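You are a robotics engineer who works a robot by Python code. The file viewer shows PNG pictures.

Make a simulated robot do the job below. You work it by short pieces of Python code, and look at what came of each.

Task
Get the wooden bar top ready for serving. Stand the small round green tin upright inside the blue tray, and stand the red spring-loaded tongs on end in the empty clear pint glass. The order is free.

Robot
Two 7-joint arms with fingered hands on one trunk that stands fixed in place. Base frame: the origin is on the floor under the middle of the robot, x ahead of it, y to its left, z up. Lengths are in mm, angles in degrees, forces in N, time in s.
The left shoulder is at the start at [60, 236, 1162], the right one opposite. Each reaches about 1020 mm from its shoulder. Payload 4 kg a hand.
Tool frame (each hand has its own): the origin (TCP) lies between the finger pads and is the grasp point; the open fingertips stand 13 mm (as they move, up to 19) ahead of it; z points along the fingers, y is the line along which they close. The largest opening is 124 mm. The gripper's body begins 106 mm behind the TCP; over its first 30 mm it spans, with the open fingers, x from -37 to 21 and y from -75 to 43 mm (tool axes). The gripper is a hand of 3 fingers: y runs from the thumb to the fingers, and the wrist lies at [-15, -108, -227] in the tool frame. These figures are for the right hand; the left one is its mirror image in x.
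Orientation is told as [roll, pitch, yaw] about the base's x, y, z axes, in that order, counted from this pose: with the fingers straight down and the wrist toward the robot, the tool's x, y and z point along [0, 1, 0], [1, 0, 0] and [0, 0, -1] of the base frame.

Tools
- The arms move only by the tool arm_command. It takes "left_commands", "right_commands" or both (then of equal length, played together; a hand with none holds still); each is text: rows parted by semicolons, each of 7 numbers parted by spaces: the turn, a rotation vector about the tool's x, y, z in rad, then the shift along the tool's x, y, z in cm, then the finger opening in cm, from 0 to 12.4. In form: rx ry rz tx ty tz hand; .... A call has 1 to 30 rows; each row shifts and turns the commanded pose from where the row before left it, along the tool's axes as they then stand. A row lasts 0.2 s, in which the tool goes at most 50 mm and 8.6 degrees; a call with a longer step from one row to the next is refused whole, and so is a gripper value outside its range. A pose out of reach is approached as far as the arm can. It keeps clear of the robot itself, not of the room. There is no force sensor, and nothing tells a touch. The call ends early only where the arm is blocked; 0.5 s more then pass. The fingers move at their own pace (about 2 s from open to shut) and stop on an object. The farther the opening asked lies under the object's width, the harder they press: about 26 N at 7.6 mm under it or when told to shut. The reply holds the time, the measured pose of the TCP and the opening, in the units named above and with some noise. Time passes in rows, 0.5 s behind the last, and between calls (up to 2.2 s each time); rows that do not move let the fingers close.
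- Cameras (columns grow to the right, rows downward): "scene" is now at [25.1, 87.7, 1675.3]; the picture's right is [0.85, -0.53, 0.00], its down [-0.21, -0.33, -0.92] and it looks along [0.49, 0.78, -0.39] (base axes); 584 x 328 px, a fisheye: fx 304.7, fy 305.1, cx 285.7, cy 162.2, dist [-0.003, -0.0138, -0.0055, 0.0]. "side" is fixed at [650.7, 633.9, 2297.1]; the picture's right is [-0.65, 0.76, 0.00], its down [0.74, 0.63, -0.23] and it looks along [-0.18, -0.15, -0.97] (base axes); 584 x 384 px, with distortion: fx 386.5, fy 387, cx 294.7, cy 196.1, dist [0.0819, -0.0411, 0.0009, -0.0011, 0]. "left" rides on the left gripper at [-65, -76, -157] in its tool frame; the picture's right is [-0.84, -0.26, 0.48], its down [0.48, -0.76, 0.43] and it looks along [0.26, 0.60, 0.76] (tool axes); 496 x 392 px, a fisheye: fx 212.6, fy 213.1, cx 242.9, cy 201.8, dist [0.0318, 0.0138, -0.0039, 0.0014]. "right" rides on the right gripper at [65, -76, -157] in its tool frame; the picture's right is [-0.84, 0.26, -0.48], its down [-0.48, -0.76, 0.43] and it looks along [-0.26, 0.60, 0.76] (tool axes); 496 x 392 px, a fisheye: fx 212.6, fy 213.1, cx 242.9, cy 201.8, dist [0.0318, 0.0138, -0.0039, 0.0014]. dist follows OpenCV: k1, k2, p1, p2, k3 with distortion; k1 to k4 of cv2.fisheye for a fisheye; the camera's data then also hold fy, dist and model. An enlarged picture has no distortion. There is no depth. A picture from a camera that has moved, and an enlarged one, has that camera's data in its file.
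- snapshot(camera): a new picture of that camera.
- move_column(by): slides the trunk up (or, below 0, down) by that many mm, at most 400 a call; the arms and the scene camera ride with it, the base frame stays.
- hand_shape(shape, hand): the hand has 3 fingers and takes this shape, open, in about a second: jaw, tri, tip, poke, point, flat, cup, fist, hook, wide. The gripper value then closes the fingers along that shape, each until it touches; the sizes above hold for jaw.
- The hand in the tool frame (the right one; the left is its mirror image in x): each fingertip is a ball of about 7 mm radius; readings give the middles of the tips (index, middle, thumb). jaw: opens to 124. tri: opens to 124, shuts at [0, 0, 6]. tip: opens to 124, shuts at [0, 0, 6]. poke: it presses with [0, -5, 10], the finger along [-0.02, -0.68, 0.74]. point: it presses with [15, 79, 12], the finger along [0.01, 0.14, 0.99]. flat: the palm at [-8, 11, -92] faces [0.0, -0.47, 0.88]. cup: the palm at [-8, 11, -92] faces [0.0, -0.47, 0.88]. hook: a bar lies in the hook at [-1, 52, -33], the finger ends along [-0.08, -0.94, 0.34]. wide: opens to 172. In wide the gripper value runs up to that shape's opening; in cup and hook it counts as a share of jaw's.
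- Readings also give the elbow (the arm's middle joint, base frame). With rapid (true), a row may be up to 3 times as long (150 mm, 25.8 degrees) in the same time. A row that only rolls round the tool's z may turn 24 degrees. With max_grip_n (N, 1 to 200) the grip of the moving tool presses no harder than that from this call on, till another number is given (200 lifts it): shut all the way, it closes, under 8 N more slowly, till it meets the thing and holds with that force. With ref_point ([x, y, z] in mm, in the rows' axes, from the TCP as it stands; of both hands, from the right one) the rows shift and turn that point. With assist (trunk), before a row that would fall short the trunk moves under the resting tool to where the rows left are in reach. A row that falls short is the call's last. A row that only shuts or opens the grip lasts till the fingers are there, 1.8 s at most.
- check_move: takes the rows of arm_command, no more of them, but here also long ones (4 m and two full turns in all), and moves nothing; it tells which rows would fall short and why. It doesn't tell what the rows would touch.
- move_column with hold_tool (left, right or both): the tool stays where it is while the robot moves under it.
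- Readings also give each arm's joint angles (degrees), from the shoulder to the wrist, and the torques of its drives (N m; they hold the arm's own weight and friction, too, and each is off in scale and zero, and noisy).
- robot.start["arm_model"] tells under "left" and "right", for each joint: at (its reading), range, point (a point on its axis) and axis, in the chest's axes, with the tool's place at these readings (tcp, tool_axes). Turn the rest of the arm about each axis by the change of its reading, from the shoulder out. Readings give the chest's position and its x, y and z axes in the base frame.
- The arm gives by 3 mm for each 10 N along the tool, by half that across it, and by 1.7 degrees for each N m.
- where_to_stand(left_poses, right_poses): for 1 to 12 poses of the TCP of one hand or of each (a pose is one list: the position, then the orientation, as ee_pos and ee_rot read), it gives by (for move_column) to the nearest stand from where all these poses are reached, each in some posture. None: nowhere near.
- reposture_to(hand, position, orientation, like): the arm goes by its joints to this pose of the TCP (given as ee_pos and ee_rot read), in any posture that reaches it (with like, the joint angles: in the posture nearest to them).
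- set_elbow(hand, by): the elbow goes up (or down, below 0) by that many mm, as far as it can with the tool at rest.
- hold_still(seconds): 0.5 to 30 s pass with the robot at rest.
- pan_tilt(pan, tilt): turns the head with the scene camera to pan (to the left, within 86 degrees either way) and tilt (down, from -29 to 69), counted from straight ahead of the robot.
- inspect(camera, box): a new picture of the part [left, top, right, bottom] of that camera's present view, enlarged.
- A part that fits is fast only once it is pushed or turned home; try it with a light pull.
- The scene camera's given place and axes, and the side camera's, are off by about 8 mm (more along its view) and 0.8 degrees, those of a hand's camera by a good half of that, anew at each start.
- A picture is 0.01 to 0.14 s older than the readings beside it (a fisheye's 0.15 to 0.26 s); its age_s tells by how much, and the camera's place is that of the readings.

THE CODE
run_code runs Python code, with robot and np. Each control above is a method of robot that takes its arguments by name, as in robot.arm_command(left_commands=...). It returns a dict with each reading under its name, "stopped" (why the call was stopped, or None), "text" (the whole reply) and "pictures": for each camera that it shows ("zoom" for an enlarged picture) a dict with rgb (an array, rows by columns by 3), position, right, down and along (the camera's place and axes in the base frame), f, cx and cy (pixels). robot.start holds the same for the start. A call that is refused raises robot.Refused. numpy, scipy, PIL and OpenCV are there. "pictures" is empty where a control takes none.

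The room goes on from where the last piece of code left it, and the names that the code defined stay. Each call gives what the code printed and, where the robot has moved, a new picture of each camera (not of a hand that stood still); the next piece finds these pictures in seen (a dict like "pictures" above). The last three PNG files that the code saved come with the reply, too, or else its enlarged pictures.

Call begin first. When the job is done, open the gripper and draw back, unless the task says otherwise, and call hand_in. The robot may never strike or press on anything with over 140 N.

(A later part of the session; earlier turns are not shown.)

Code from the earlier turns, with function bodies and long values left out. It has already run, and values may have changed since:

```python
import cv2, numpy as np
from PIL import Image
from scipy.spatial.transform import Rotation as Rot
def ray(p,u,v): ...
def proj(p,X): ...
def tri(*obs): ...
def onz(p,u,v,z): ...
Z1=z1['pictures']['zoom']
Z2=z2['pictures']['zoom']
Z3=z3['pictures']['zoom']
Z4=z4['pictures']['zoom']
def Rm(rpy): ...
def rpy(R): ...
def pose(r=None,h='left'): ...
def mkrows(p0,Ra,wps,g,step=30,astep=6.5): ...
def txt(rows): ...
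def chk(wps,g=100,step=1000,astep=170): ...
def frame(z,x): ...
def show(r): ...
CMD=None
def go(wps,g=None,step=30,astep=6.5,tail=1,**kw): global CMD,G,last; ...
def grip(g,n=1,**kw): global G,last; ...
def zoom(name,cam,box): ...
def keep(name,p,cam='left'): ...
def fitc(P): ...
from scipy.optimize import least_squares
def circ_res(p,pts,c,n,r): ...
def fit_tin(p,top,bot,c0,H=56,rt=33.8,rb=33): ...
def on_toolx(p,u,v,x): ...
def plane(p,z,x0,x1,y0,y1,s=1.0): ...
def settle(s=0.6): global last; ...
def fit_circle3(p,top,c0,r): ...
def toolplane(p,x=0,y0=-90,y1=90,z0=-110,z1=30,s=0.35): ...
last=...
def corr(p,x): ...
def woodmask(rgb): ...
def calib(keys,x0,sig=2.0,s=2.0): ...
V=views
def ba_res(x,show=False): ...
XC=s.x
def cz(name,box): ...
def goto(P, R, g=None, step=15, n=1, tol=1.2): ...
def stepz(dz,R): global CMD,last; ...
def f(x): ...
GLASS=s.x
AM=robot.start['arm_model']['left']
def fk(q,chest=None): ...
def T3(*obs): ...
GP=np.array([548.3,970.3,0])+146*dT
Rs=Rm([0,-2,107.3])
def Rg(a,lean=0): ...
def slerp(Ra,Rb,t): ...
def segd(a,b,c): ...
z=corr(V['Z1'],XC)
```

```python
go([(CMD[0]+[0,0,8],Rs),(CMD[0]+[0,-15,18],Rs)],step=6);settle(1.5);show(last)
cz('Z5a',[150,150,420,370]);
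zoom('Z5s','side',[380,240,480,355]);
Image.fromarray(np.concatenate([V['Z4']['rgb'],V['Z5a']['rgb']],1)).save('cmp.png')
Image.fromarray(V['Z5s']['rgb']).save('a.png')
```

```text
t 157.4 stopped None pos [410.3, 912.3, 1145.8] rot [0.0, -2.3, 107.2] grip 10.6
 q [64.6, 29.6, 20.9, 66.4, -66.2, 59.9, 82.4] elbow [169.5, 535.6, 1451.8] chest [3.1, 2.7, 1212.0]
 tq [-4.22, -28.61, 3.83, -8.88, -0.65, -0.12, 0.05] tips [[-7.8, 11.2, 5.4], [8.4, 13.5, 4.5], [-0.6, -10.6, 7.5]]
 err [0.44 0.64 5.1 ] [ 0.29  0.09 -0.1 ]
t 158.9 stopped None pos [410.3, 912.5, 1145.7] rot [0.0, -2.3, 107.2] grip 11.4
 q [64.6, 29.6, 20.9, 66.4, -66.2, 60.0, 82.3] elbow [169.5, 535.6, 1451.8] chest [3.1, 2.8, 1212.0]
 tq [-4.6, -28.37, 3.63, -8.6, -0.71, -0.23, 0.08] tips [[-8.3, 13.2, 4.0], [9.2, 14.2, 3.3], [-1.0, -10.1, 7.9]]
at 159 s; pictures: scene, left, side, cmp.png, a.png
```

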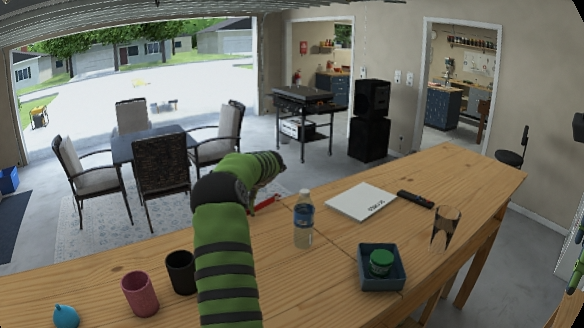

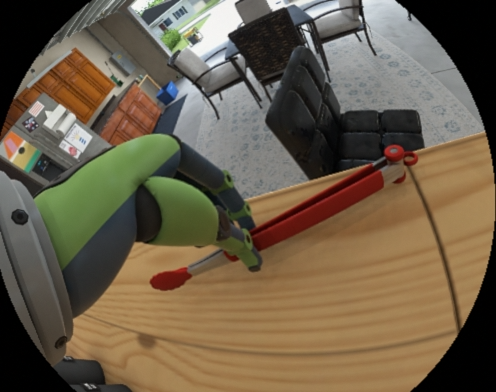

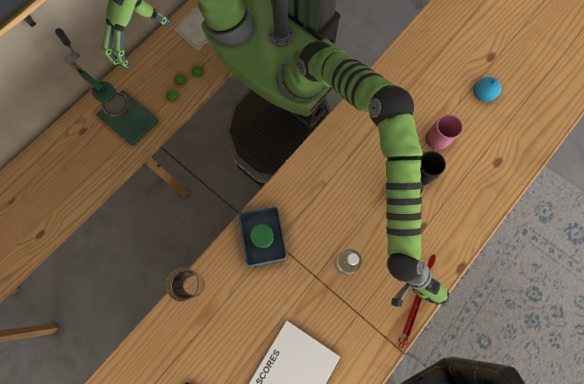

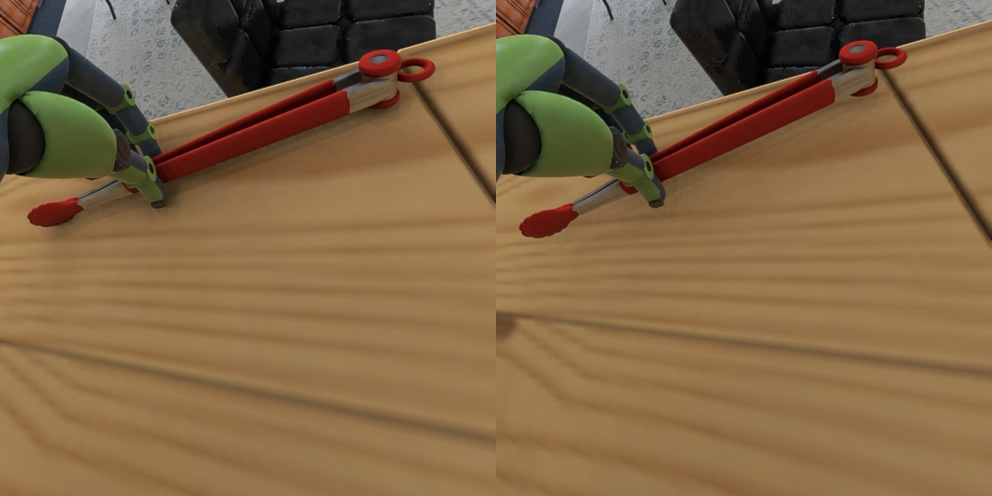

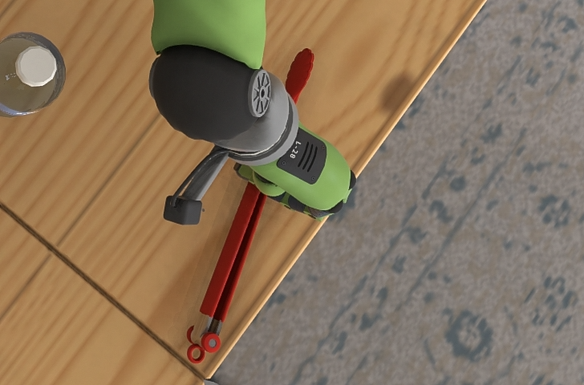

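```python
go([(CMD[0]+[0,-15,20],Rs)],step=6);settle(1.0);show(last)
cz('Z6a',[150,150,420,370]);settle(3);cz('Z6b',[150,150,420,370]);
zoom('Z6s','side',[380,240,480,355]);
Image.fromarray(np.concatenate([V[k]['rgb'][:280] for k in ['Z5a','Z6a','Z6b']],1)).save('cmp.png')
Image.fromarray(V['Z6s']['rgb']).save('a.png')
Image.fromarray(zoom('Z6c','scene',[235,170,305,230])['rgb']).save('b.png')
```

```text
t 160.4 stopped None pos [409.6, 896.8, 1165.4] rot [-0.1, -2.3, 107.2] grip 11.5
 q [64.0, 26.7, 21.0, 68.7, -65.3, 61.0, 82.6] elbow [165.5, 523.2, 1468.2] chest [3.0, 2.7, 1212.0]
 tq [-4.86, -27.34, 3.72, -9.12, -0.61, -0.11, 0.02] tips [[-8.3, 13.2, 4.0], [9.2, 14.2, 3.3], [-1.0, -10.3, 7.2]]
 err [-0.26  0.14  4.7 ] [ 0.32 -0.01 -0.1 ]
t 161.4 stopped None pos [409.6, 896.8, 1165.2] rot [0.0, -2.3, 107.2] grip 11.1
 q [64.0, 26.7, 21.0, 68.7, -65.3, 61.0, 82.6] elbow [165.5, 523.2, 1468.2] chest [3.1, 2.7, 1212.0]
 tq [-4.29, -27.56, 3.58, -8.76, -0.68, -0.2, 0.08] tips [[-8.3, 13.2, 4.0], [9.2, 14.2, 3.3], [-1.0, -10.3, 7.2]]
at 164 s; pictures: scene, left, side, cmp.png, a.png, b.png
```

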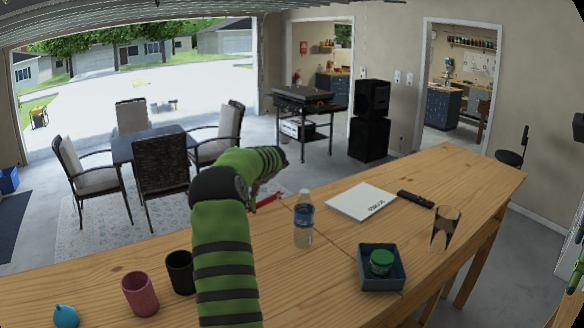

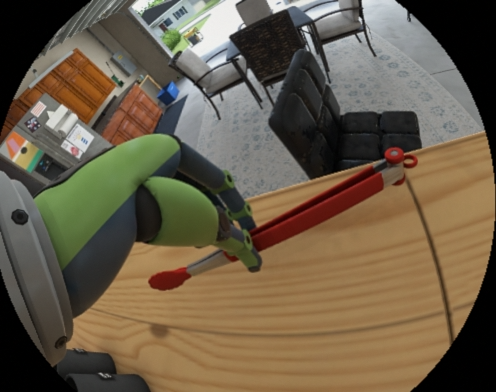

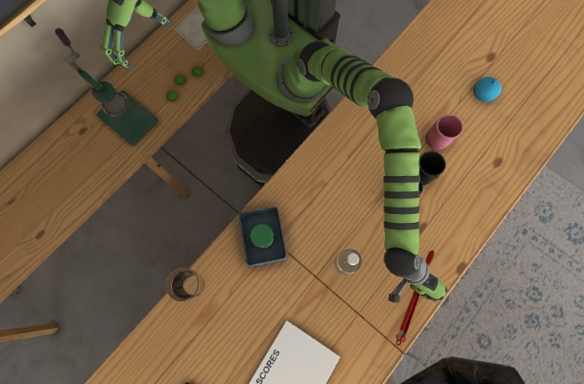

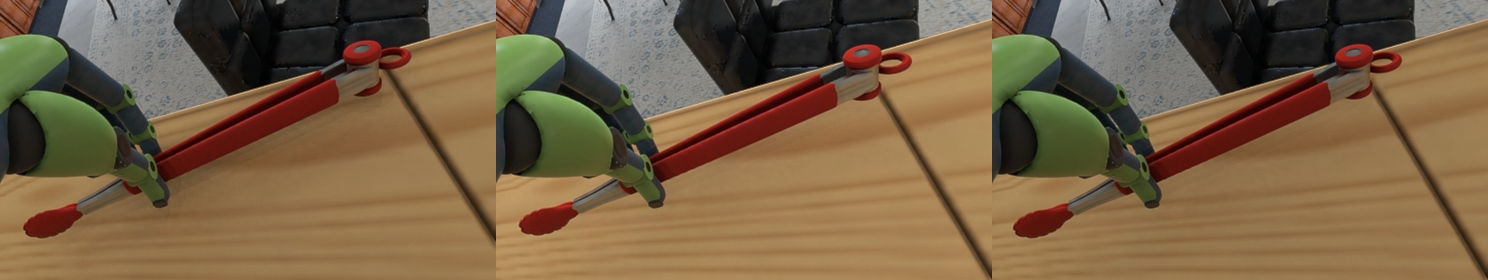

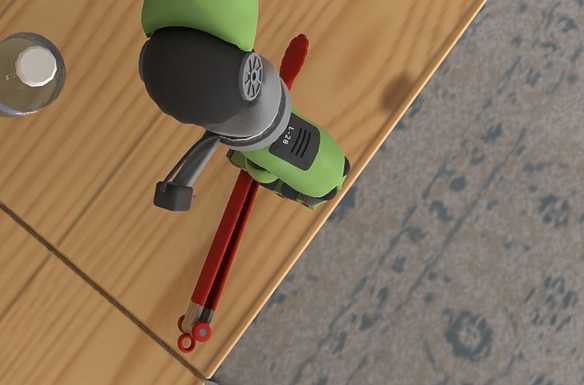

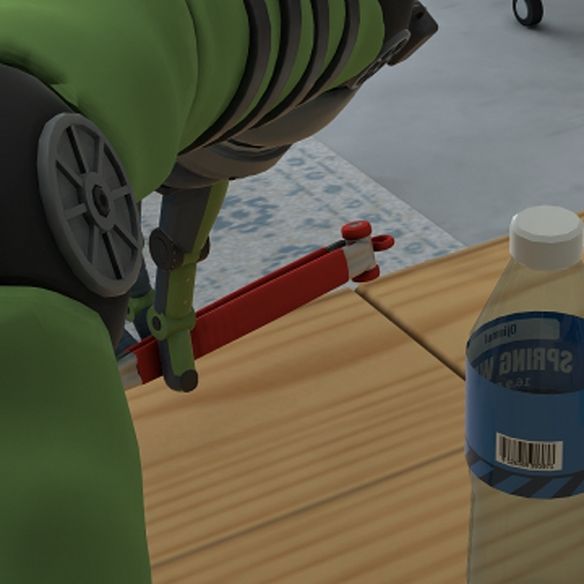

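```python
RG=Rg(40)
for t in [0,.25,.5,.75,1]:
    R=slerp(Rs,RG,t);print(t,R[:,0],R[:,2])
wps=[([405,870,1300],Rs),([400,820,1410],slerp(Rs,RG,.05)),([470,720,1500],slerp(Rs,RG,.28))]
chk(wps+[([620,600,1540],slerp(Rs,RG,.62)),([780,440,1500],RG)],g=0)
go(wps,step=20,astep=4);settle()
cz('Z7a',[150,150,420,370]);
```

```text
0 [-0.95 -0.3   0.  ] [-0.01  0.03 -1.  ]
0.25 [-0.96  0.15  0.22] [-0.12  0.49 -0.86]
0.5 [-0.72  0.4   0.57] [ 0.04  0.84 -0.54]
0.75 [-0.34  0.35  0.88] [ 0.39  0.9  -0.2 ]
1 [-0. -0.  1.] [0.77 0.64 0.  ]
every row is in reach
left fingertips at the last pose, as now bent (base frame): [[792.0, 433.0, 1492.0], [790.0, 432.0, 1510.0], [779.0, 453.0, 1500.0]]
t 170.0 stopped None pos [470.7, 718.9, 1502.9] rot [17.1, -29.5, 69.6] grip 12.3
 q [44.5, 0.5, 29.2, 79.7, -85.0, 69.9, 61.1] elbow [99.5, 382.9, 1579.8] chest [1.4, 1.0, 1212.5]
 tq [-3.66, -17.43, 3.76, -8.87, -1.1, -0.39, 0.09] tips [[-7.2, 13.2, 5.2], [8.9, 13.3, 1.7], [-1.0, -10.3, 7.2]]
 err [ 0.7 -1.1  2.9] [-0.22  0.08 -0.17]
at 171 s; pictures: scene, left, side, 276_zoom.png
```

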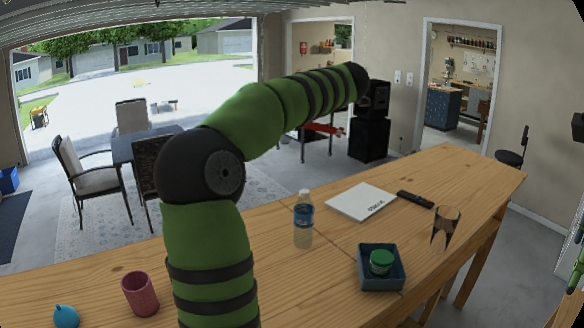

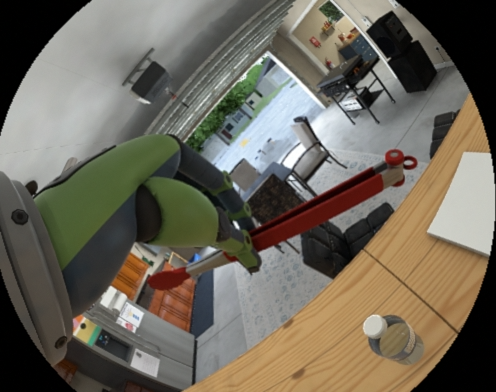

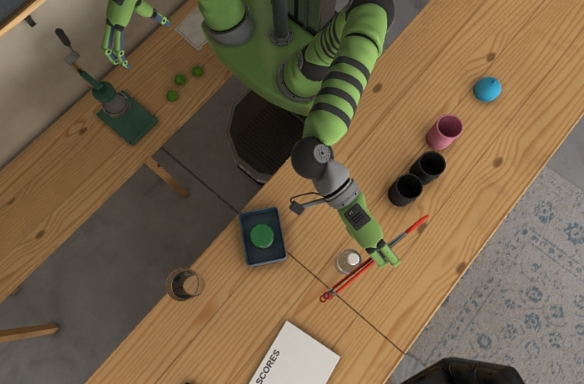

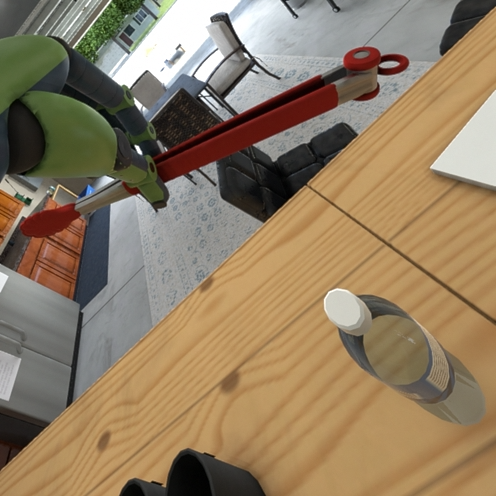

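```python
go([([600,620,1540],slerp(Rs,RG,.62))],step=20,astep=4)
go([([790,480,1500],RG)],step=20,astep=4);settle()
cz('Z8a',[150,150,420,370]);
keep('Z8',robot.snapshot(camera='left')['pictures']['left']);
```

```text
t 174.9 stopped None pos [599.1, 618.4, 1542.6] rot [63.2, -34.8, 3.7] grip 13.4
 q [39.2, -2.6, 31.9, 97.6, -120.3, 45.1, 56.4] elbow [85.1, 364.2, 1589.1] chest [1.4, 0.7, 1212.5]
 tq [-3.48, -15.64, 3.96, -9.63, -1.06, 0.33, 0.09] tips [[-8.4, 11.9, 4.7], [8.9, 13.3, 1.7], [1.3, -9.8, 8.1]]
 err [-0.9 -1.6  2.6] [ 0.18  0.15 -0.2 ]
t 178.7 stopped None pos [789.3, 478.1, 1502.4] rot [90.4, 0.1, -50.0] grip 12.2
 q [45.9, 15.4, 47.9, 89.9, -165.0, 12.7, 43.6] elbow [171.9, 437.9, 1540.3] chest [2.5, 2.3, 1212.3]
 tq [-5.73, -20.39, 7.15, -9.1, -0.34, 0.97, -0.01] tips [[-7.3, 13.2, 4.7], [8.9, 13.3, 1.7], [-0.6, -9.7, 7.5]]
 err [-0.7 -1.9  2.4] [ 0.33 -0.24 -0.  ]
at 179 s; pictures: scene, left, side, 281_zoom.png
```

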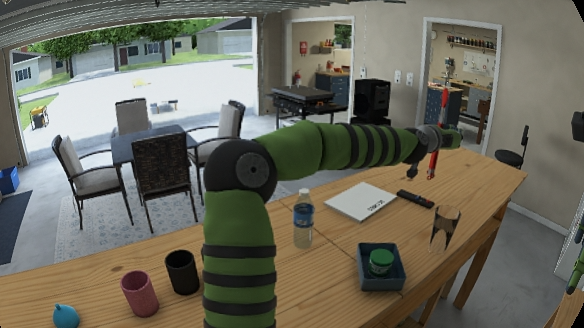

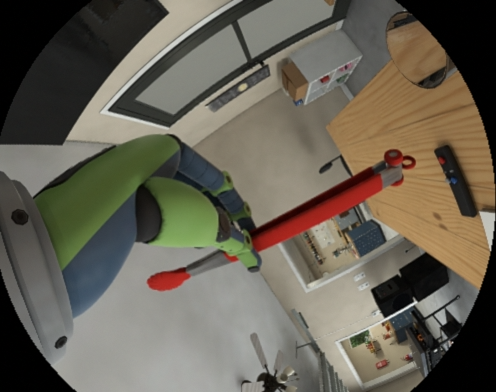

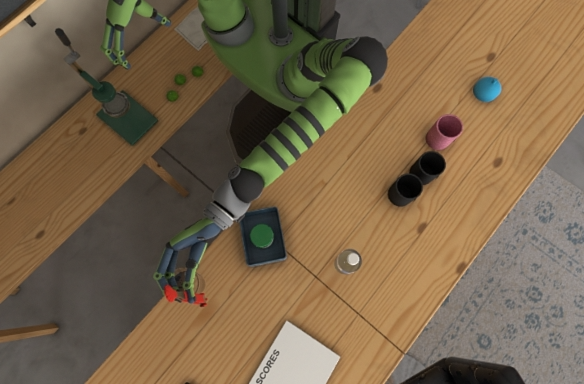

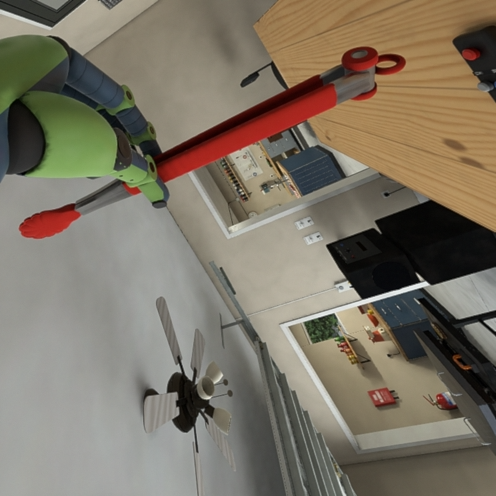

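```python
settle()
zoom('Pa','scene',[385,80,485,260]);
zoom('Pb','side',[145,250,225,320]);
cz('Pc',[360,130,440,200]);
```

```text
at 180 s; pictures: scene, side, 285_zoom.png, 286_zoom.png, 287_zoom.png
```

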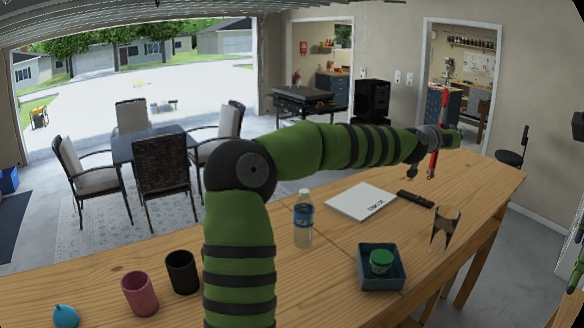

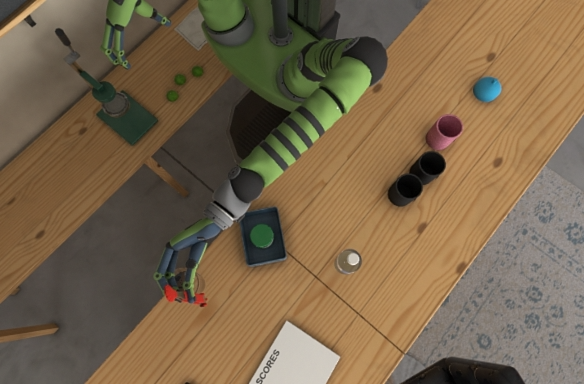

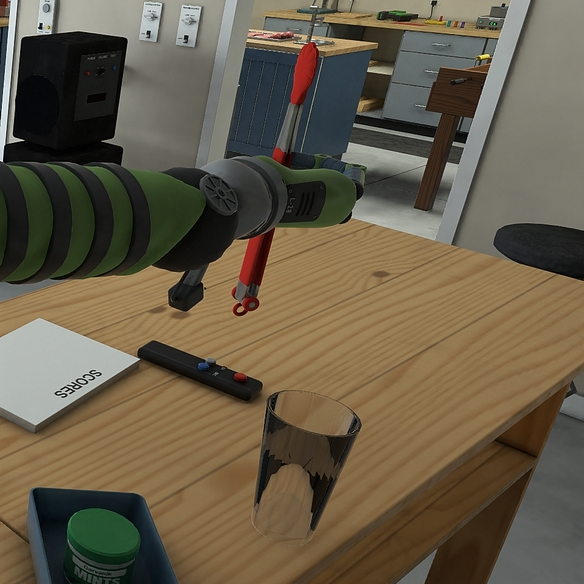

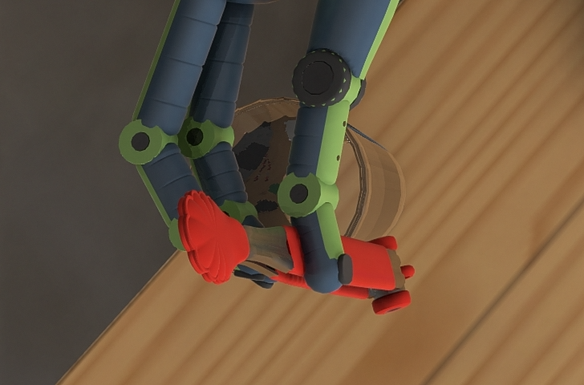

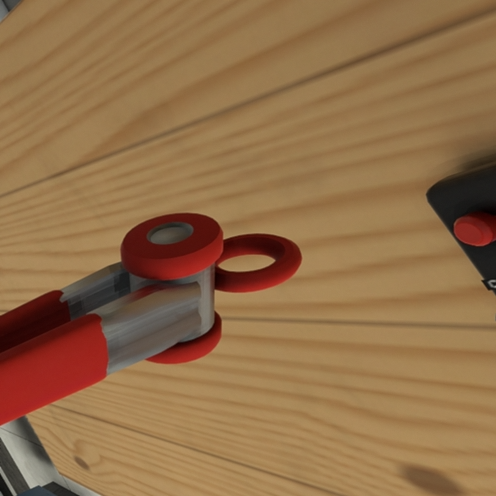

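```python
def corrc(p,x):
    q=dict(p);R=np.stack([p['right'],p['down'],p['along']],1);R2=R@Rot.from_rotvec(np.radians(x[3:6])).as_matrix()
    q['position']=np.array(p['position'])+R@x[:3];q['right'],q['down'],q['along']=R2.T;return q
KP={'t1':(582.5,365.5,1156),'t2':(490.5,437,1156),'t3':(586.7,561,1156),'t4':(681,487,1156),'gl':(820.5,403.8,1254),'cap':(548.2,970,1135),'tN':(308.7,860,1123.5),'tF':(287.7,925,1122),'tin':(321.2,774,1163.5)}
P,R=V['Pb']['pose'];KP['th']=P+R@np.array([-0.6,-9.9,7.5])
OS=[(Z3,'t1',316,66),(Z3,'t2',432,47),(Z3,'t3',461,205),(Z3,'t4',341,226),(Z3,'gl',151,278),(Z1,'cap',255,342),(Z1,'tN',297,111),(Z1,'tF',352,133),(Z1,'tin',243,66),(V['Pb'],'th',323,272)]
OC=[(Z4,'t1',237,367),(Z4,'t2',75,360),(Z4,'t3',51,236),(Z4,'t4',183,243),(Z4,'gl',380,149),(V['Pa'],'gl',313,413),(Z2,'cap',474,143),(Z2,'tN',218,340),(Z2,'tF',142,303),(Z2,'tin',298,346)]
def calc(O):
    def f(x):
        r=[]
        for p,n,u,v in O:
            o,d=ray(corrc(p,x),u,v);r+=list(np.cross(np.array(KP[n])-o,d)/1.5)
        return np.r_[r,x[:3]/7,x[3:]/0.7]
    s=least_squares(f,np.zeros(6));print(s.x,np.linalg.norm(s.fun[:-6].reshape(-1,3),axis=1)*1.5);return s.x
XS=calc(OS);XH=calc(OC)
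pa=corrc(V['Pa'],XH);pb=corrc(V['Pb'],XS);pc=corr(V['Pc'],XC);pd=corr(V['Z8a'],XC)
ring=tri((pa,240,309),(pb,407,270),(pc,255,262));print('ring',ring,R.T@(ring[0]-P))
cap=tri((pa,253,304),(pc,170,233));print('cap',cap,R.T@(cap[0]-P))
tip=tri((pa,311,44),(pb,190,238),(pd,20,229));print('tip',tip,R.T@(tip[0]-P))
ringT=R.T@(ring[0]-P);tipT=R.T@(tip[0]-P);axT=(tipT-ringT)/np.linalg.norm(tipT-ringT);print(axT*100,np.linalg.norm(tipT-ringT))
capT=R.T@(cap[0]-P);pin=capT-ringT;pin-=axT*(pin@axT);print('pin',pin)
```

```text
[-1.87 -8.68 -6.03 -0.02  0.55 -0.04] [4.21 3.   4.72 1.91 0.6  0.83 2.06 2.48 0.73 2.  ]
[ 2.88  4.1  -4.04 -0.04  0.43  0.42] [2.39 3.5  0.93 1.   0.46 0.51 1.88 0.97 1.15 1.12]
ring (array([ 794.98,  488.68, 1344.84]), array([1.06, 1.4 , 0.6 ])) [-157.81   -3.77   10.78]
cap (array([ 793.68,  474.78, 1356.19]), array([0.03, 0.03])) [-146.41    6.02    0.89]
tip (array([ 787.67,  470.27, 1618.01]), array([1.9 , 1.67, 2.89])) [115.44   5.16  -5.7 ]
[99.77  3.26 -6.01] 273.8868460879694
pin [-0.86  9.39 -9.15]
at 180 s; pictures: none, as the robot has not moved
```

```python
cap=tri((pa,253,304),(pc,170,233),(pb,383,243));print(cap,R.T@(cap[0]-P))
endT=ringT-7.5*axT
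Ft=frame(np.array([0,-0.15,0.99])-axT*(np.array([0,-0.15,0.99])@axT),axT)   # tongs frame in tool axes: x along tongs, z along pin
def tongs_pose(E,a,lean=0):
    Rw=Rg(a,lean)@Ft.T
    return np.array(E,float)-Rw@endT,Rw
lim=np.array(AM['range'])
def ik(P,R,q0,w=0.02):
    def f(q):
        p,Rr,J=fk(q);return np.r_[p-P,np.degrees(Rot.from_matrix(Rr@R.T).as_rotvec())*3,(q-q0)*w]
    s=least_squares(f,np.clip(q0,lim[:,0]+.1,lim[:,1]-.1),bounds=(lim[:,0],lim[:,1]));return s.x,np.abs(s.fun[:6]).max()
np.set_printoptions(precision=1)
for a in [30,45,60,75,90]:
    q=np.array(last['left_joint angles']);print('a',a)
    for t in np.linspace(0,1,5):
        q,e_=ik(*tongs_pose([820,404,1330],45+(a-45)*t),q)
    for z_,l in [(1290,0),(1250,0),(1200,0),(1160,0),(1122,0),(1122,9)]:
        P_,R_=tongs_pose([820,404,z_],a,l);q,e_=ik(P_,R_,q);J=fk(q)[2]
        if z_ in(1290,1122): print('  ',z_,l,q,round(e_,1),'elb',J[3],'wr',J[5],'cam',P_+R_@np.array([-65,-76,-157]))
```

```text
(array([ 791.6 ,  474.81, 1356.88]), array([0.98, 0.49, 1.46])) [-145.71    4.67   -0.68]
a 30
   1290 0 [  58.9   31.    72.5   89.2 -164.     2.    28.6] 0.0 elb [ 204.8  506.3 1471.1] wr [ 568.8  423.2 1480.9] cam [ 641.7  415.  1397.8]
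   1122 0 [  66.5   57.3   83.5  101.2 -164.    15.9    2.1] 0.0 elb [ 232.2  585.  1310.9] wr [ 568.8  423.2 1312.9] cam [ 641.7  415.  1229.8]
   1122 9 [  60.3   47.2   72.2   93.  -152.3    7.2    8.1] 0.0 elb [ 242.8  553.8 1375.8] wr [ 596.9  439.4 1343.1] cam [ 657.9  424.4 1251.8]
a 45
   1290 0 [  36.7   20.2   44.3   92.5 -160.    17.9   40.6] 0.0 elb [ 209.6  432.8 1528.3] wr [ 572.4  357.5 1480.9] cam [ 644.9  368.5 1397.8]
   1122 0 [  60.7   59.5   83.6  104.4 -164.    39.8    1.2] 0.0 elb [ 264.9  569.3 1302.5] wr [ 572.4  357.5 1313. ] cam [ 644.9  368.5 1229.8]
   1122 9 [  58.5   54.8   81.    97.3 -148.7   33.6   -1. ] 0.0 elb [ 266.8  557.9 1334.3] wr [ 595.3  380.4 1343.1] cam [ 658.1  381.7 1251.8]
a 60
   1290 0 [  18.3   21.6   29.5   90.5 -138.3   34.9   25.3] 0.0 elb [ 237.1  394.7 1535.5] wr [ 592.9  295.  1480.9] cam [ 660.1  324.4 1397.8]
   1122 0 [  25.6   32.2   31.   102.4 -161.8   49.8   44.9] 0.0 elb [ 287.4  426.6 1482.8] wr [ 592.9  295.  1312.9] cam [ 660.1  324.4 1229.8]
   1122 9 [  26.7   31.2   31.1   97.  -153.4   39.2   44.1] 0.0 elb [ 280.9  429.5 1486.2] wr [ 609.1  323.1 1343.1] cam [ 669.4  340.6 1251.8]
a 75
   1290 0 [  10.1   28.3   27.5   83.3 -128.8   53.6   16.1] 0.0 elb [ 280.9  370.4 1519.3] wr [ 628.8  239.9 1480.9] cam [ 686.1  285.7 1397.8]
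   1122 0 [  14.6   37.    24.8   95.5 -145.8   63.1   36.8] 0.0 elb [ 325.2  386.7 1473.5] wr [ 628.8  240.  1312.9] cam [ 686.1  285.7 1229.8]
   1122 9 [  17.6   35.2   26.7   92.1 -138.6   54.6   36.3] 0.0 elb [ 313.1  398.6 1478.3] wr [ 637.2  271.3 1343.1] cam [ 691.   303.8 1251.8]
a 90
   1290 0 [   3.2   37.3   25.9   70.7 -125.2   69.8    9.8] 0.0 elb [ 331.7  336.2 1490.5] wr [ 677.8  196.1 1480.9] cam [ 721.3  255.1 1397.8]
   1122 0 [   7.6   44.3   22.2   83.8 -135.    75.4   29.9] 0.0 elb [ 365.   349.4 1447.8] wr [ 677.8  196.1 1312.9] cam [ 721.3  255.1 1229.8]
   1122 9 [  11.3   41.7   25.3   82.7 -129.4   69.5   31. ] 0.0 elb [ 350.5  368.6 1456. ] wr [ 677.8  228.5 1343.1] cam [ 721.3  273.8 1251.8]
at 180 s; pictures: none, as the robot has not moved
```

```python
GC=GLASS[:2]
A=70
w1=tongs_pose([GC[0]-10,GC[1]+40,1338],60);w2=tongs_pose([*GC,1305],A)
chk([w1,w2,tongs_pose([*GC,1122],A),tongs_pose([*GC,1122],A,9)],g=0)
go([w1,w2],step=12,astep=3);settle(1)
cz('Pd',[340,80,470,210]);
zoom('Pe','scene',[410,130,490,260]);
zoom('Pf','side',[130,230,220,320]);
```

```text
every row is in reach
left fingertips at the last pose, as now bent (base frame): [[841.0, 424.0, 1277.0], [840.0, 425.0, 1294.0], [822.0, 438.0, 1283.0]]
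t 182.4 stopped None pos [818.5, 402.1, 1472.9] rot [86.7, -1.5, -28.4] grip 11.0
 q [10.2, 24.8, 26.1, 84.3, -127.8, 46.4, 15.4] elbow [258.4, 369.8, 1530.8] chest [2.0, 1.4, 1211.3]
 tq [-7.85, -21.31, 5.49, -8.94, -1.01, 0.39, -0.06] tips [[-7.4, 13.3, 4.9], [8.9, 13.3, 1.7], [1.3, -9.9, 6.7]]
 err [-0.2 -1.2  2.2] [0.3 0.3 0.1]
at 183 s; pictures: scene, left, side, 292_zoom.png, 293_zoom.png, 294_zoom.png
```

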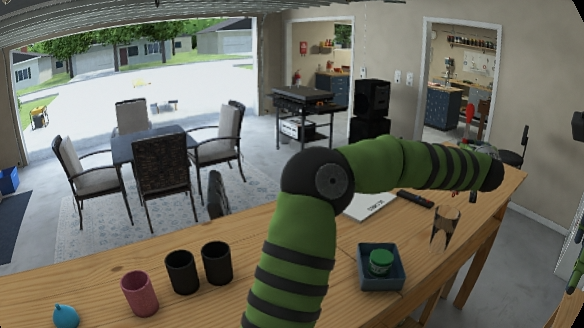

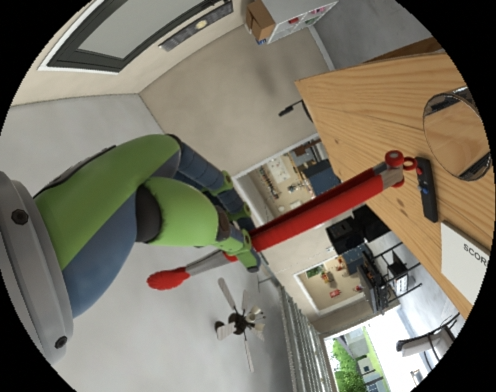

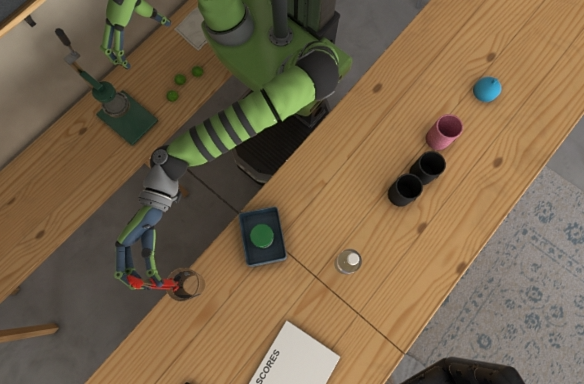

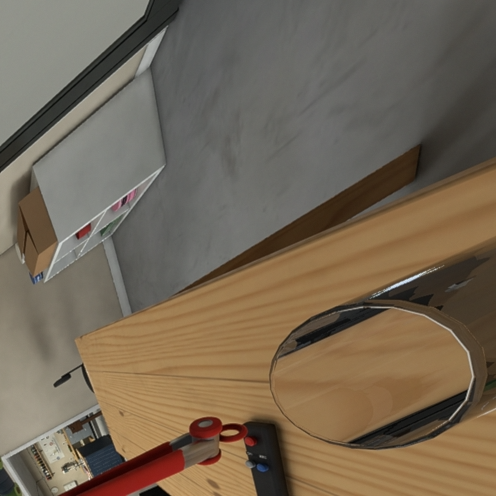

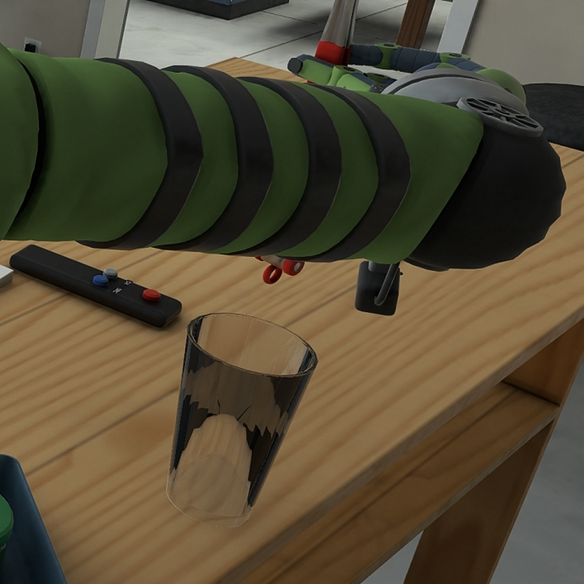

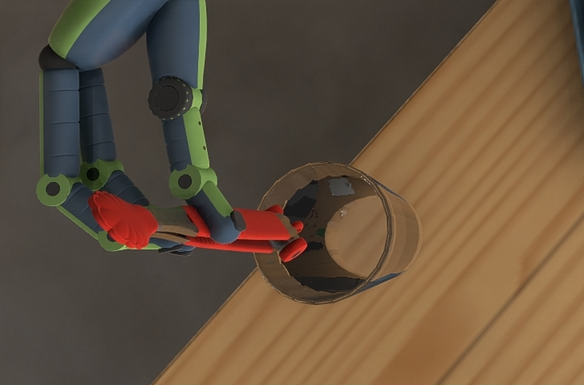

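```python
pd_=corr(V['Pd'],XC);pe=corrc(V['Pe'],XH);pf=corrc(V['Pf'],XS)
ring=tri((pd_,233,432),(pe,272,274),(pf,297,226));print('ring',ring,'pred',pose()[0]+pose()[1]@ringT)
rimD=[(270,385),(279,348),(305,318),(345,303),(400,300),(450,312),(480,342),(487,375),(472,415),(435,440),(385,449),(335,443),(295,426),(277,405)]
rimE=[(187,328),(200,315),(232,312),(270,321),(302,338),(317,358),(310,372),(280,377),(238,368),(203,350)]
rimF=[(254,232),(264,192),(295,167),(330,163),(365,176),(389,208),(392,245),(378,280),(345,301),(305,303),(272,284)]
for p_,r_ in [(pd_,rimD),(pe,rimE),(pf,rimF)]: print(fitc([onz(p_,u,v,1254) for u,v in r_])[:2])
```

```text
ring (array([ 818.1,  402.8, 1315.7]), array([0.5, 0.8, 0.6])) pred [ 819.   403.3 1314.7]
(array([821.4, 406.8]), np.float64(43.51476028900525))
(array([822., 405.]), np.float64(42.639695073409314))
(array([821.2, 404.3]), np.float64(43.02030586247804))
at 183 s; pictures: none, as the robot has not moved
```

```python
GC=np.array([821.5,405.3]);OFF=np.array([2.4,1.2,-3])
go([tongs_pose(np.r_[GC,1290]+OFF,A),tongs_pose(np.r_[GC,1195]+OFF,A)],step=9,astep=3);settle()
print('ring end',pose()[0]+pose()[1]@endT)
cz('Pg',[300,90,470,260]);
zoom('Ph','scene',[410,150,490,260]);
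zoom('Pi','side',[130,230,220,320]);
```

```text
t 186.8 stopped None pos [818.3, 404.8, 1361.0] rot [86.5, -1.4, -28.4] grip 11.0
 q [14.9, 29.8, 26.0, 94.0, -142.4, 52.8, 31.6] elbow [284.9, 385.7, 1503.1] chest [1.9, 1.6, 1211.0]
 tq [-7.92, -22.08, 6.37, -8.15, -0.94, 0.66, -0.03] tips [[-7.4, 13.3, 4.9], [8.9, 13.3, 1.7], [1.3, -9.9, 6.7]]
 err [-3.8 -1.3  3.3] [0.2 0.4 0.1]
ring end [ 819.   405.6 1195.3]
at 187 s; pictures: scene, left, side, 298_zoom.png, 299_zoom.png, 300_zoom.png
```

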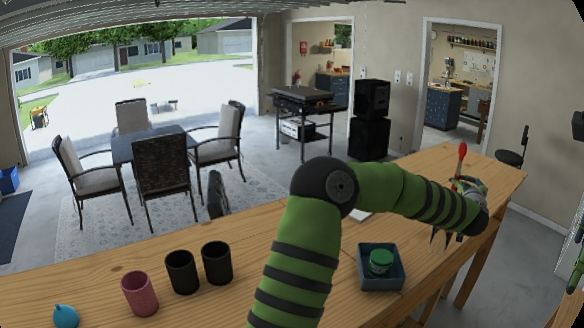

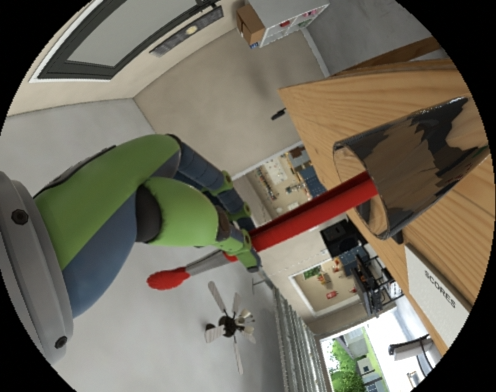

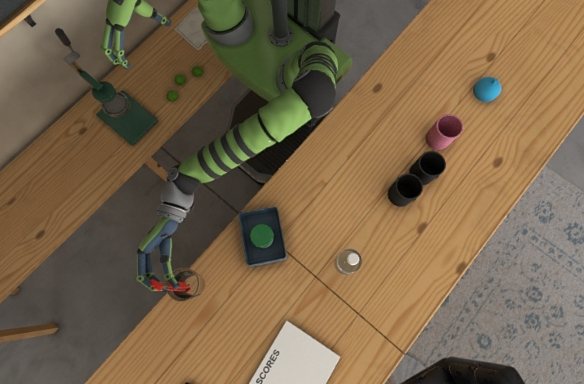

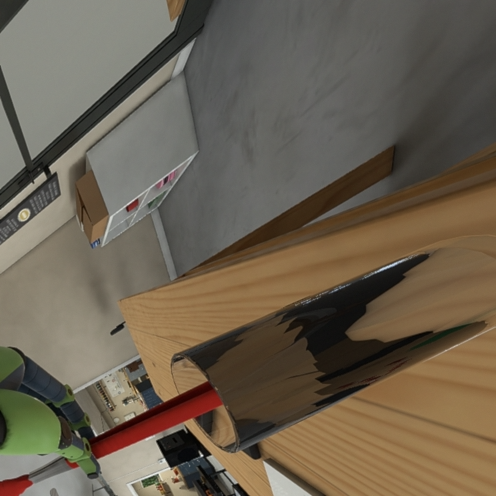

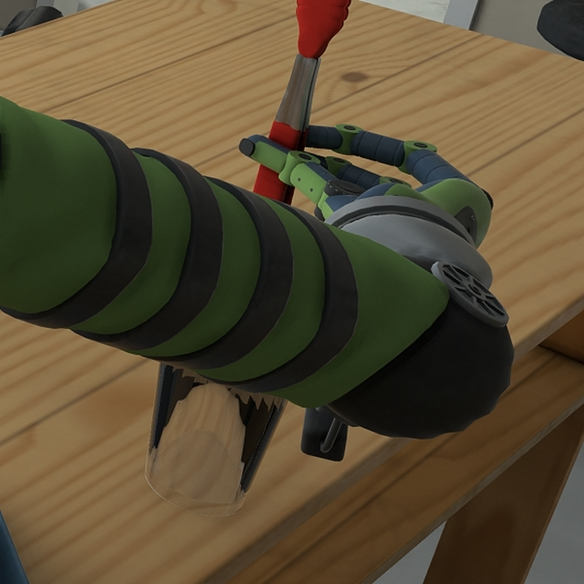

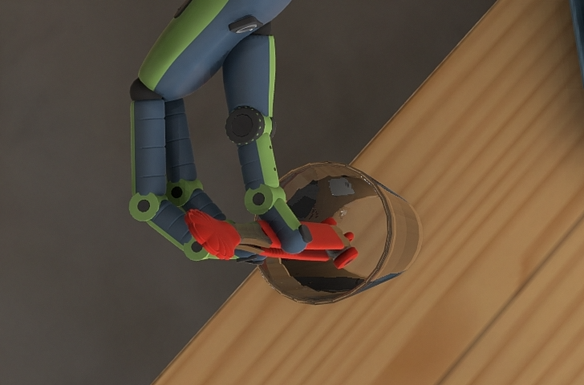

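```python
OFF=np.array([4.5,1.0,-3])
go([tongs_pose(np.r_[GC,1170]+OFF,A,4),tongs_pose(np.r_[GC,1142]+OFF,A,9)],step=7,astep=1.5);settle()
print('ring end',pose()[0]+pose()[1]@endT)
Rl=CMD[1]
tq0=np.array(last['left_joint torques'])
for i in range(4):
    stepz(-3,Rl);print('   end',pose()[0]+pose()[1]@endT)
    tq=np.array(last['left_joint torques'])
    if abs(tq[5]-tq0[5])>0.35 or abs(tq[4]-tq0[4])>0.4: break
settle()
cz('Pj',[130,90,470,330]);
zoom('Pk','side',[145,250,220,315]);
```

```text
t 189.9 stopped None pos [831.7, 429.9, 1305.5] rot [77.9, -3.0, -28.5] grip 11.2
 q [18.5, 32.2, 26.2, 92.1, -140.4, 47.0, 36.2] elbow [293.1, 400.8, 1487.1] chest [1.9, 1.7, 1211.0]
 tq [-7.94, -23.97, 6.54, -8.2, -0.85, 0.61, -0.07] tips [[-7.4, 13.3, 4.9], [8.9, 13.3, 1.7], [1.3, -9.9, 6.7]]
 err [-1.3 -0.3  2.7] [ 0.3  0.  -0.4]
ring end [ 824.   407.3 1141.7]
1299.8 [832.3, 429.8, 1302.2] [77.9, -2.8, -28.5] [-7.86, -24.37, 6.72, -7.7, -1.04, 0.77, 0.05] 11.2 [1.3, -9.9, 6.7] None
   end [ 824.5  407.1 1138.2]
1296.8 [830.6, 428.5, 1299.8] [78.0, -2.8, -28.5] [-7.65, -23.46, 6.84, -7.9, -1.03, 0.78, 0.03] 11.2 [1.3, -9.9, 6.7] None
   end [ 823.   406.  1135.8]
1293.8 [831.1, 429.4, 1297.7] [78.0, -2.8, -28.5] [-8.04, -23.69, 6.61, -7.69, -1.06, 0.75, 0.05] 11.2 [1.3, -9.9, 6.7] None
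   end [ 823.5  406.9 1133.7]
1290.8 [831.1, 428.7, 1293.9] [78.0, -2.8, -28.5] [-7.76, -23.59, 6.5, -7.96, -1.01, 0.67, 0.05] 11.2 [1.3, -9.9, 6.7] None
   end [ 823.5  406.2 1129.9]
at 193 s; pictures: scene, left, side, 309_zoom.png, 310_zoom.png
```

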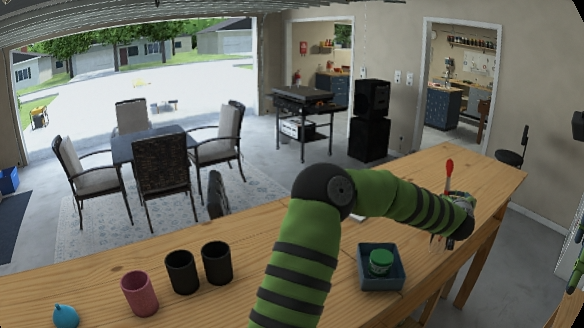

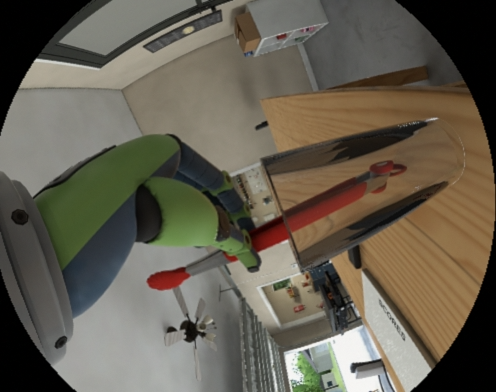

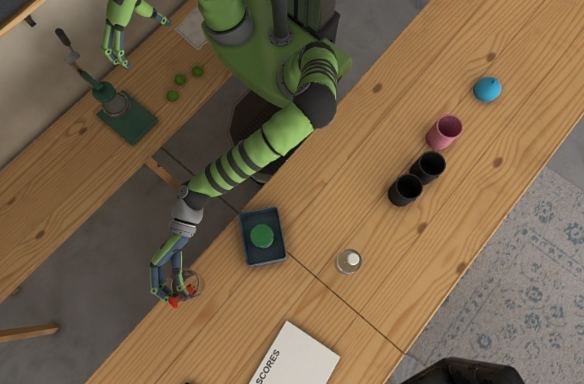

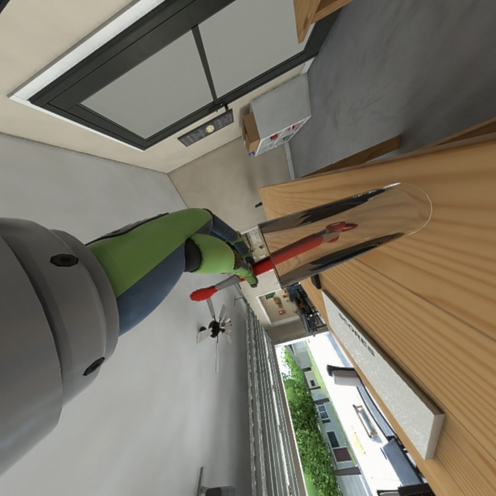

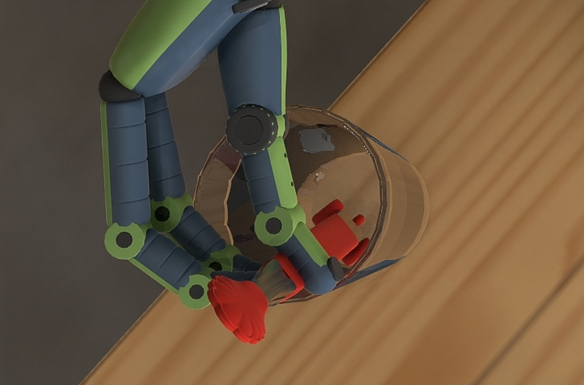

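```python
np.set_printoptions(precision=2)
tq0=np.array([-7.85,-23.7,6.6,-7.85,-1.03,0.74,0.04])
for i in range(8):
    stepz(-2,Rl);print('   end',pose()[0]+pose()[1]@endT,'lag',round(pose()[0][2]-CMD[0][2],1))
    tq=np.array(last['left_joint torques'])
    if abs(tq[5]-tq0[5])>0.25 or abs(tq[4]-tq0[4])>0.3 or abs(tq[6]-tq0[6])>0.2: break
settle();show(last)
cz('Pl',[240,120,400,290]);
zoom('Pm','side',[145,250,220,315]);
```

```text
1288.8 [831.6, 428.6, 1292.1] [77.9, -3.0, -28.5] [-7.96, -23.24, 6.72, -7.6, -1.03, 0.81, 0.05] 11.2 [1.3, -9.9, 6.7] None
   end [ 824.32  405.62 1128.15] lag 3.3
1286.8 [831.0, 428.0, 1291.1] [77.9, -3.0, -28.5] [-8.23, -23.49, 6.59, -7.68, -1.01, 0.78, 0.03] 11.2 [1.3, -9.9, 6.7] None
   end [ 823.72  405.02 1127.15] lag 4.3
1284.8 [832.0, 426.6, 1287.5] [78.0, -2.9, -28.6] [-8.75, -23.48, 6.57, -8.14, -0.87, 0.82, -0.04] 11.2 [1.3, -9.9, 6.7] None
   end [ 824.57  404.02 1123.5 ] lag 2.7
1282.8 [831.2, 428.0, 1287.0] [78.0, -2.9, -28.6] [-8.04, -23.49, 6.61, -7.56, -1.04, 0.82, 0.05] 11.2 [1.3, -9.9, 6.7] None
   end [ 823.77  405.42 1123.  ] lag 4.2
1280.8 [831.8, 428.5, 1285.1] [78.1, -2.9, -28.6] [-7.71, -23.52, 6.49, -7.6, -1.03, 0.8, 0.08] 11.2 [1.3, -9.9, 6.7] None
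   end [ 824.51  406.17 1121.06] lag 4.3
1278.8 [832.2, 427.9, 1281.7] [78.1, -2.9, -28.6] [-7.96, -24.58, 6.43, -7.5, -1.02, 0.81, 0.04] 11.2 [1.3, -9.9, 6.7] None
   end [ 824.91  405.57 1117.66] lag 2.9
1276.8 [832.0, 427.6, 1279.8] [78.0, -3.0, -28.5] [-7.78, -24.56, 6.5, -7.57, -0.99, 0.71, 0.06] 11.2 [1.3, -9.9, 6.7] None
   end [ 824.86  404.87 1115.8 ] lag 3.0
1274.8 [830.3, 428.7, 1277.6] [78.0, -3.0, -28.5] [-8.34, -23.5, 6.67, -7.65, -1.05, 0.85, -0.03] 11.2 [1.3, -9.9, 6.7] None
   end [ 823.16  405.97 1113.6 ] lag 2.8
t 198.9 stopped None pos [830.3, 428.6, 1277.5] rot [77.9, -3.0, -28.6] grip 11.2
 q [19.2, 33.9, 25.9, 93.9, -143.8, 48.9, 39.7] elbow [301.8, 405.0, 1479.4] chest [2.0, 1.7, 1211.0]
 tq [-8.36, -23.98, 6.55, -7.65, -0.99, 0.7, -0.01] tips [[-7.4, 13.3, 4.9], [8.9, 13.3, 1.7], [1.3, -9.9, 6.7]]
at 199 s; pictures: scene, left, side, 321_zoom.png, 322_zoom.png
```

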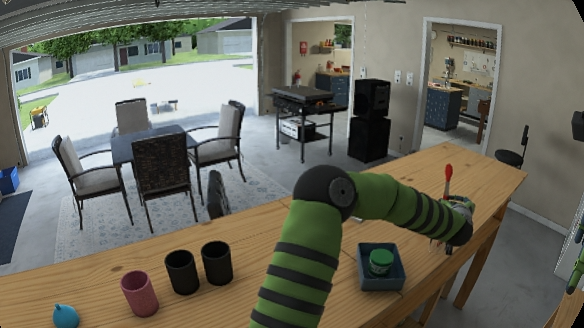

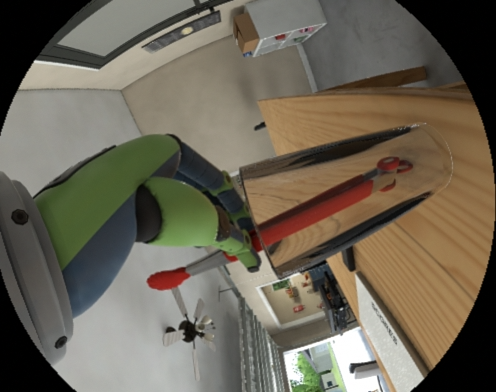

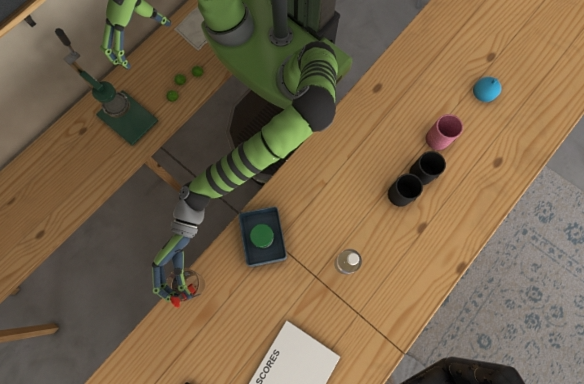

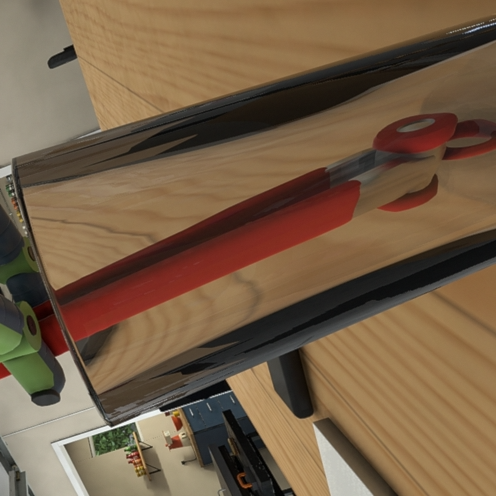

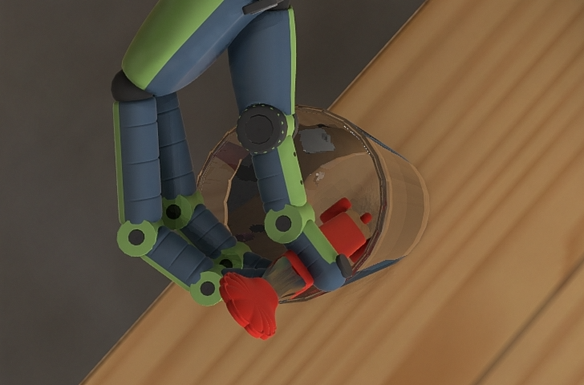

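```python
P,R=pose();print(R*100)
for nm,t in [('index shut',[-7.4,13.3,4.9]),('index 60',[-8,37,5]),('index open',[-8,69,5]),('index knuckle 60',[-8,50,-14]),('thumb shut',[0,-10,7]),('thumb 60',[0,-38,7]),('thumb open',[0,-69,2])]:
    X=P+R@np.array(t,float);print(nm,X,'r',round(np.linalg.norm(X[:2]-GC),1))
cz('Pn',[215,160,305,290]);
zoom('Po','right',[70,50,170,150]);
```

```text
[[  5.54  87.68  47.77]
 [ 20.85 -47.8   85.32]
 [ 97.64   5.23 -20.93]]
index shut [ 843.89  424.88 1269.94] r 29.7
index 60 [ 864.69  413.51 1270.58] r 44.0
index open [ 892.74  398.21 1272.25] r 71.6
index knuckle 60 [ 867.01  391.08 1275.24] r 47.7
thumb shut [ 824.88  439.35 1275.51] r 34.2
thumb 60 [ 800.33  452.74 1274.05] r 51.9
thumb open [ 770.76  463.29 1273.47] r 77.1
at 199 s; pictures: 324_zoom.png, 325_zoom.png
```

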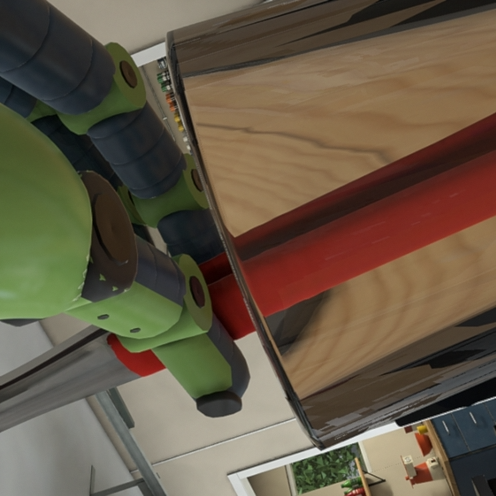

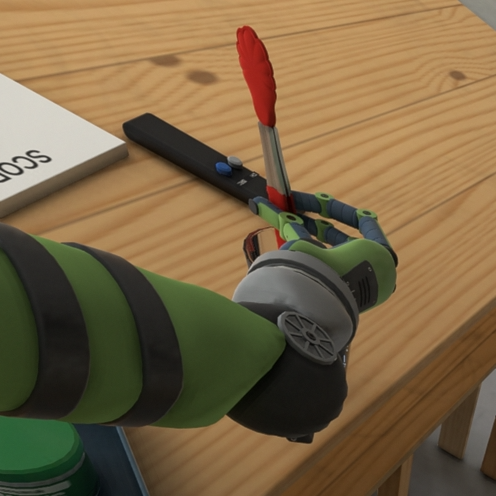

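```python
for i in range(2):
    stepz(-2,Rl);print('   end',pose()[0]+pose()[1]@endT,'lag',round(pose()[0][2]-CMD[0][2],1))
    tq=np.array(last['left_joint torques'])
    if abs(tq[5]-tq0[5])>0.25 or abs(tq[4]-tq0[4])>0.3 or abs(tq[6]-tq0[6])>0.2: break
for g in [18,26,34]:
    last=robot.arm_command(left_commands=txt([[0]*6+[g/10]]*2));G=g
    print(g,last['left_grip_width'],last['left_fingertips'],last['left_ee_pos'])
settle()
cz('Pp',[200,120,420,310]);
zoom('Pq','side',[145,250,220,315]);
```

```text
1272.8 [831.0, 427.8, 1275.7] [77.8, -3.0, -28.6] [-8.31, -23.58, 6.74, -7.56, -1.02, 0.85, 0.03] 11.2 [1.3, -9.9, 6.7] None
   end [ 823.55  404.58 1111.79] lag 2.9
1270.8 [830.6, 428.0, 1273.4] [77.8, -3.0, -28.6] [-7.5, -23.34, 6.43, -7.49, -0.93, 0.83, 0.04] 11.2 [1.3, -9.9, 6.7] None
   end [ 823.15  404.78 1109.49] lag 2.6
18 18.8 [[-8.7, 17.3, 4.4], [8.5, 17.3, 2.4], [1.2, -15.3, 8.8]] [830.6, 428.2, 1273.5]
26 17.3 [[-6.3, 16.2, 4.0], [9.3, 19.1, 3.8], [0.6, -8.1, 8.6]] [830.8, 428.5, 1273.1]
34 16.9 [[-8.2, 16.8, 5.0], [8.9, 19.9, 5.2], [0.2, -12.1, 8.9]] [830.7, 428.4, 1273.3]
at 206 s; pictures: scene, left, side, 332_zoom.png, 333_zoom.png
```

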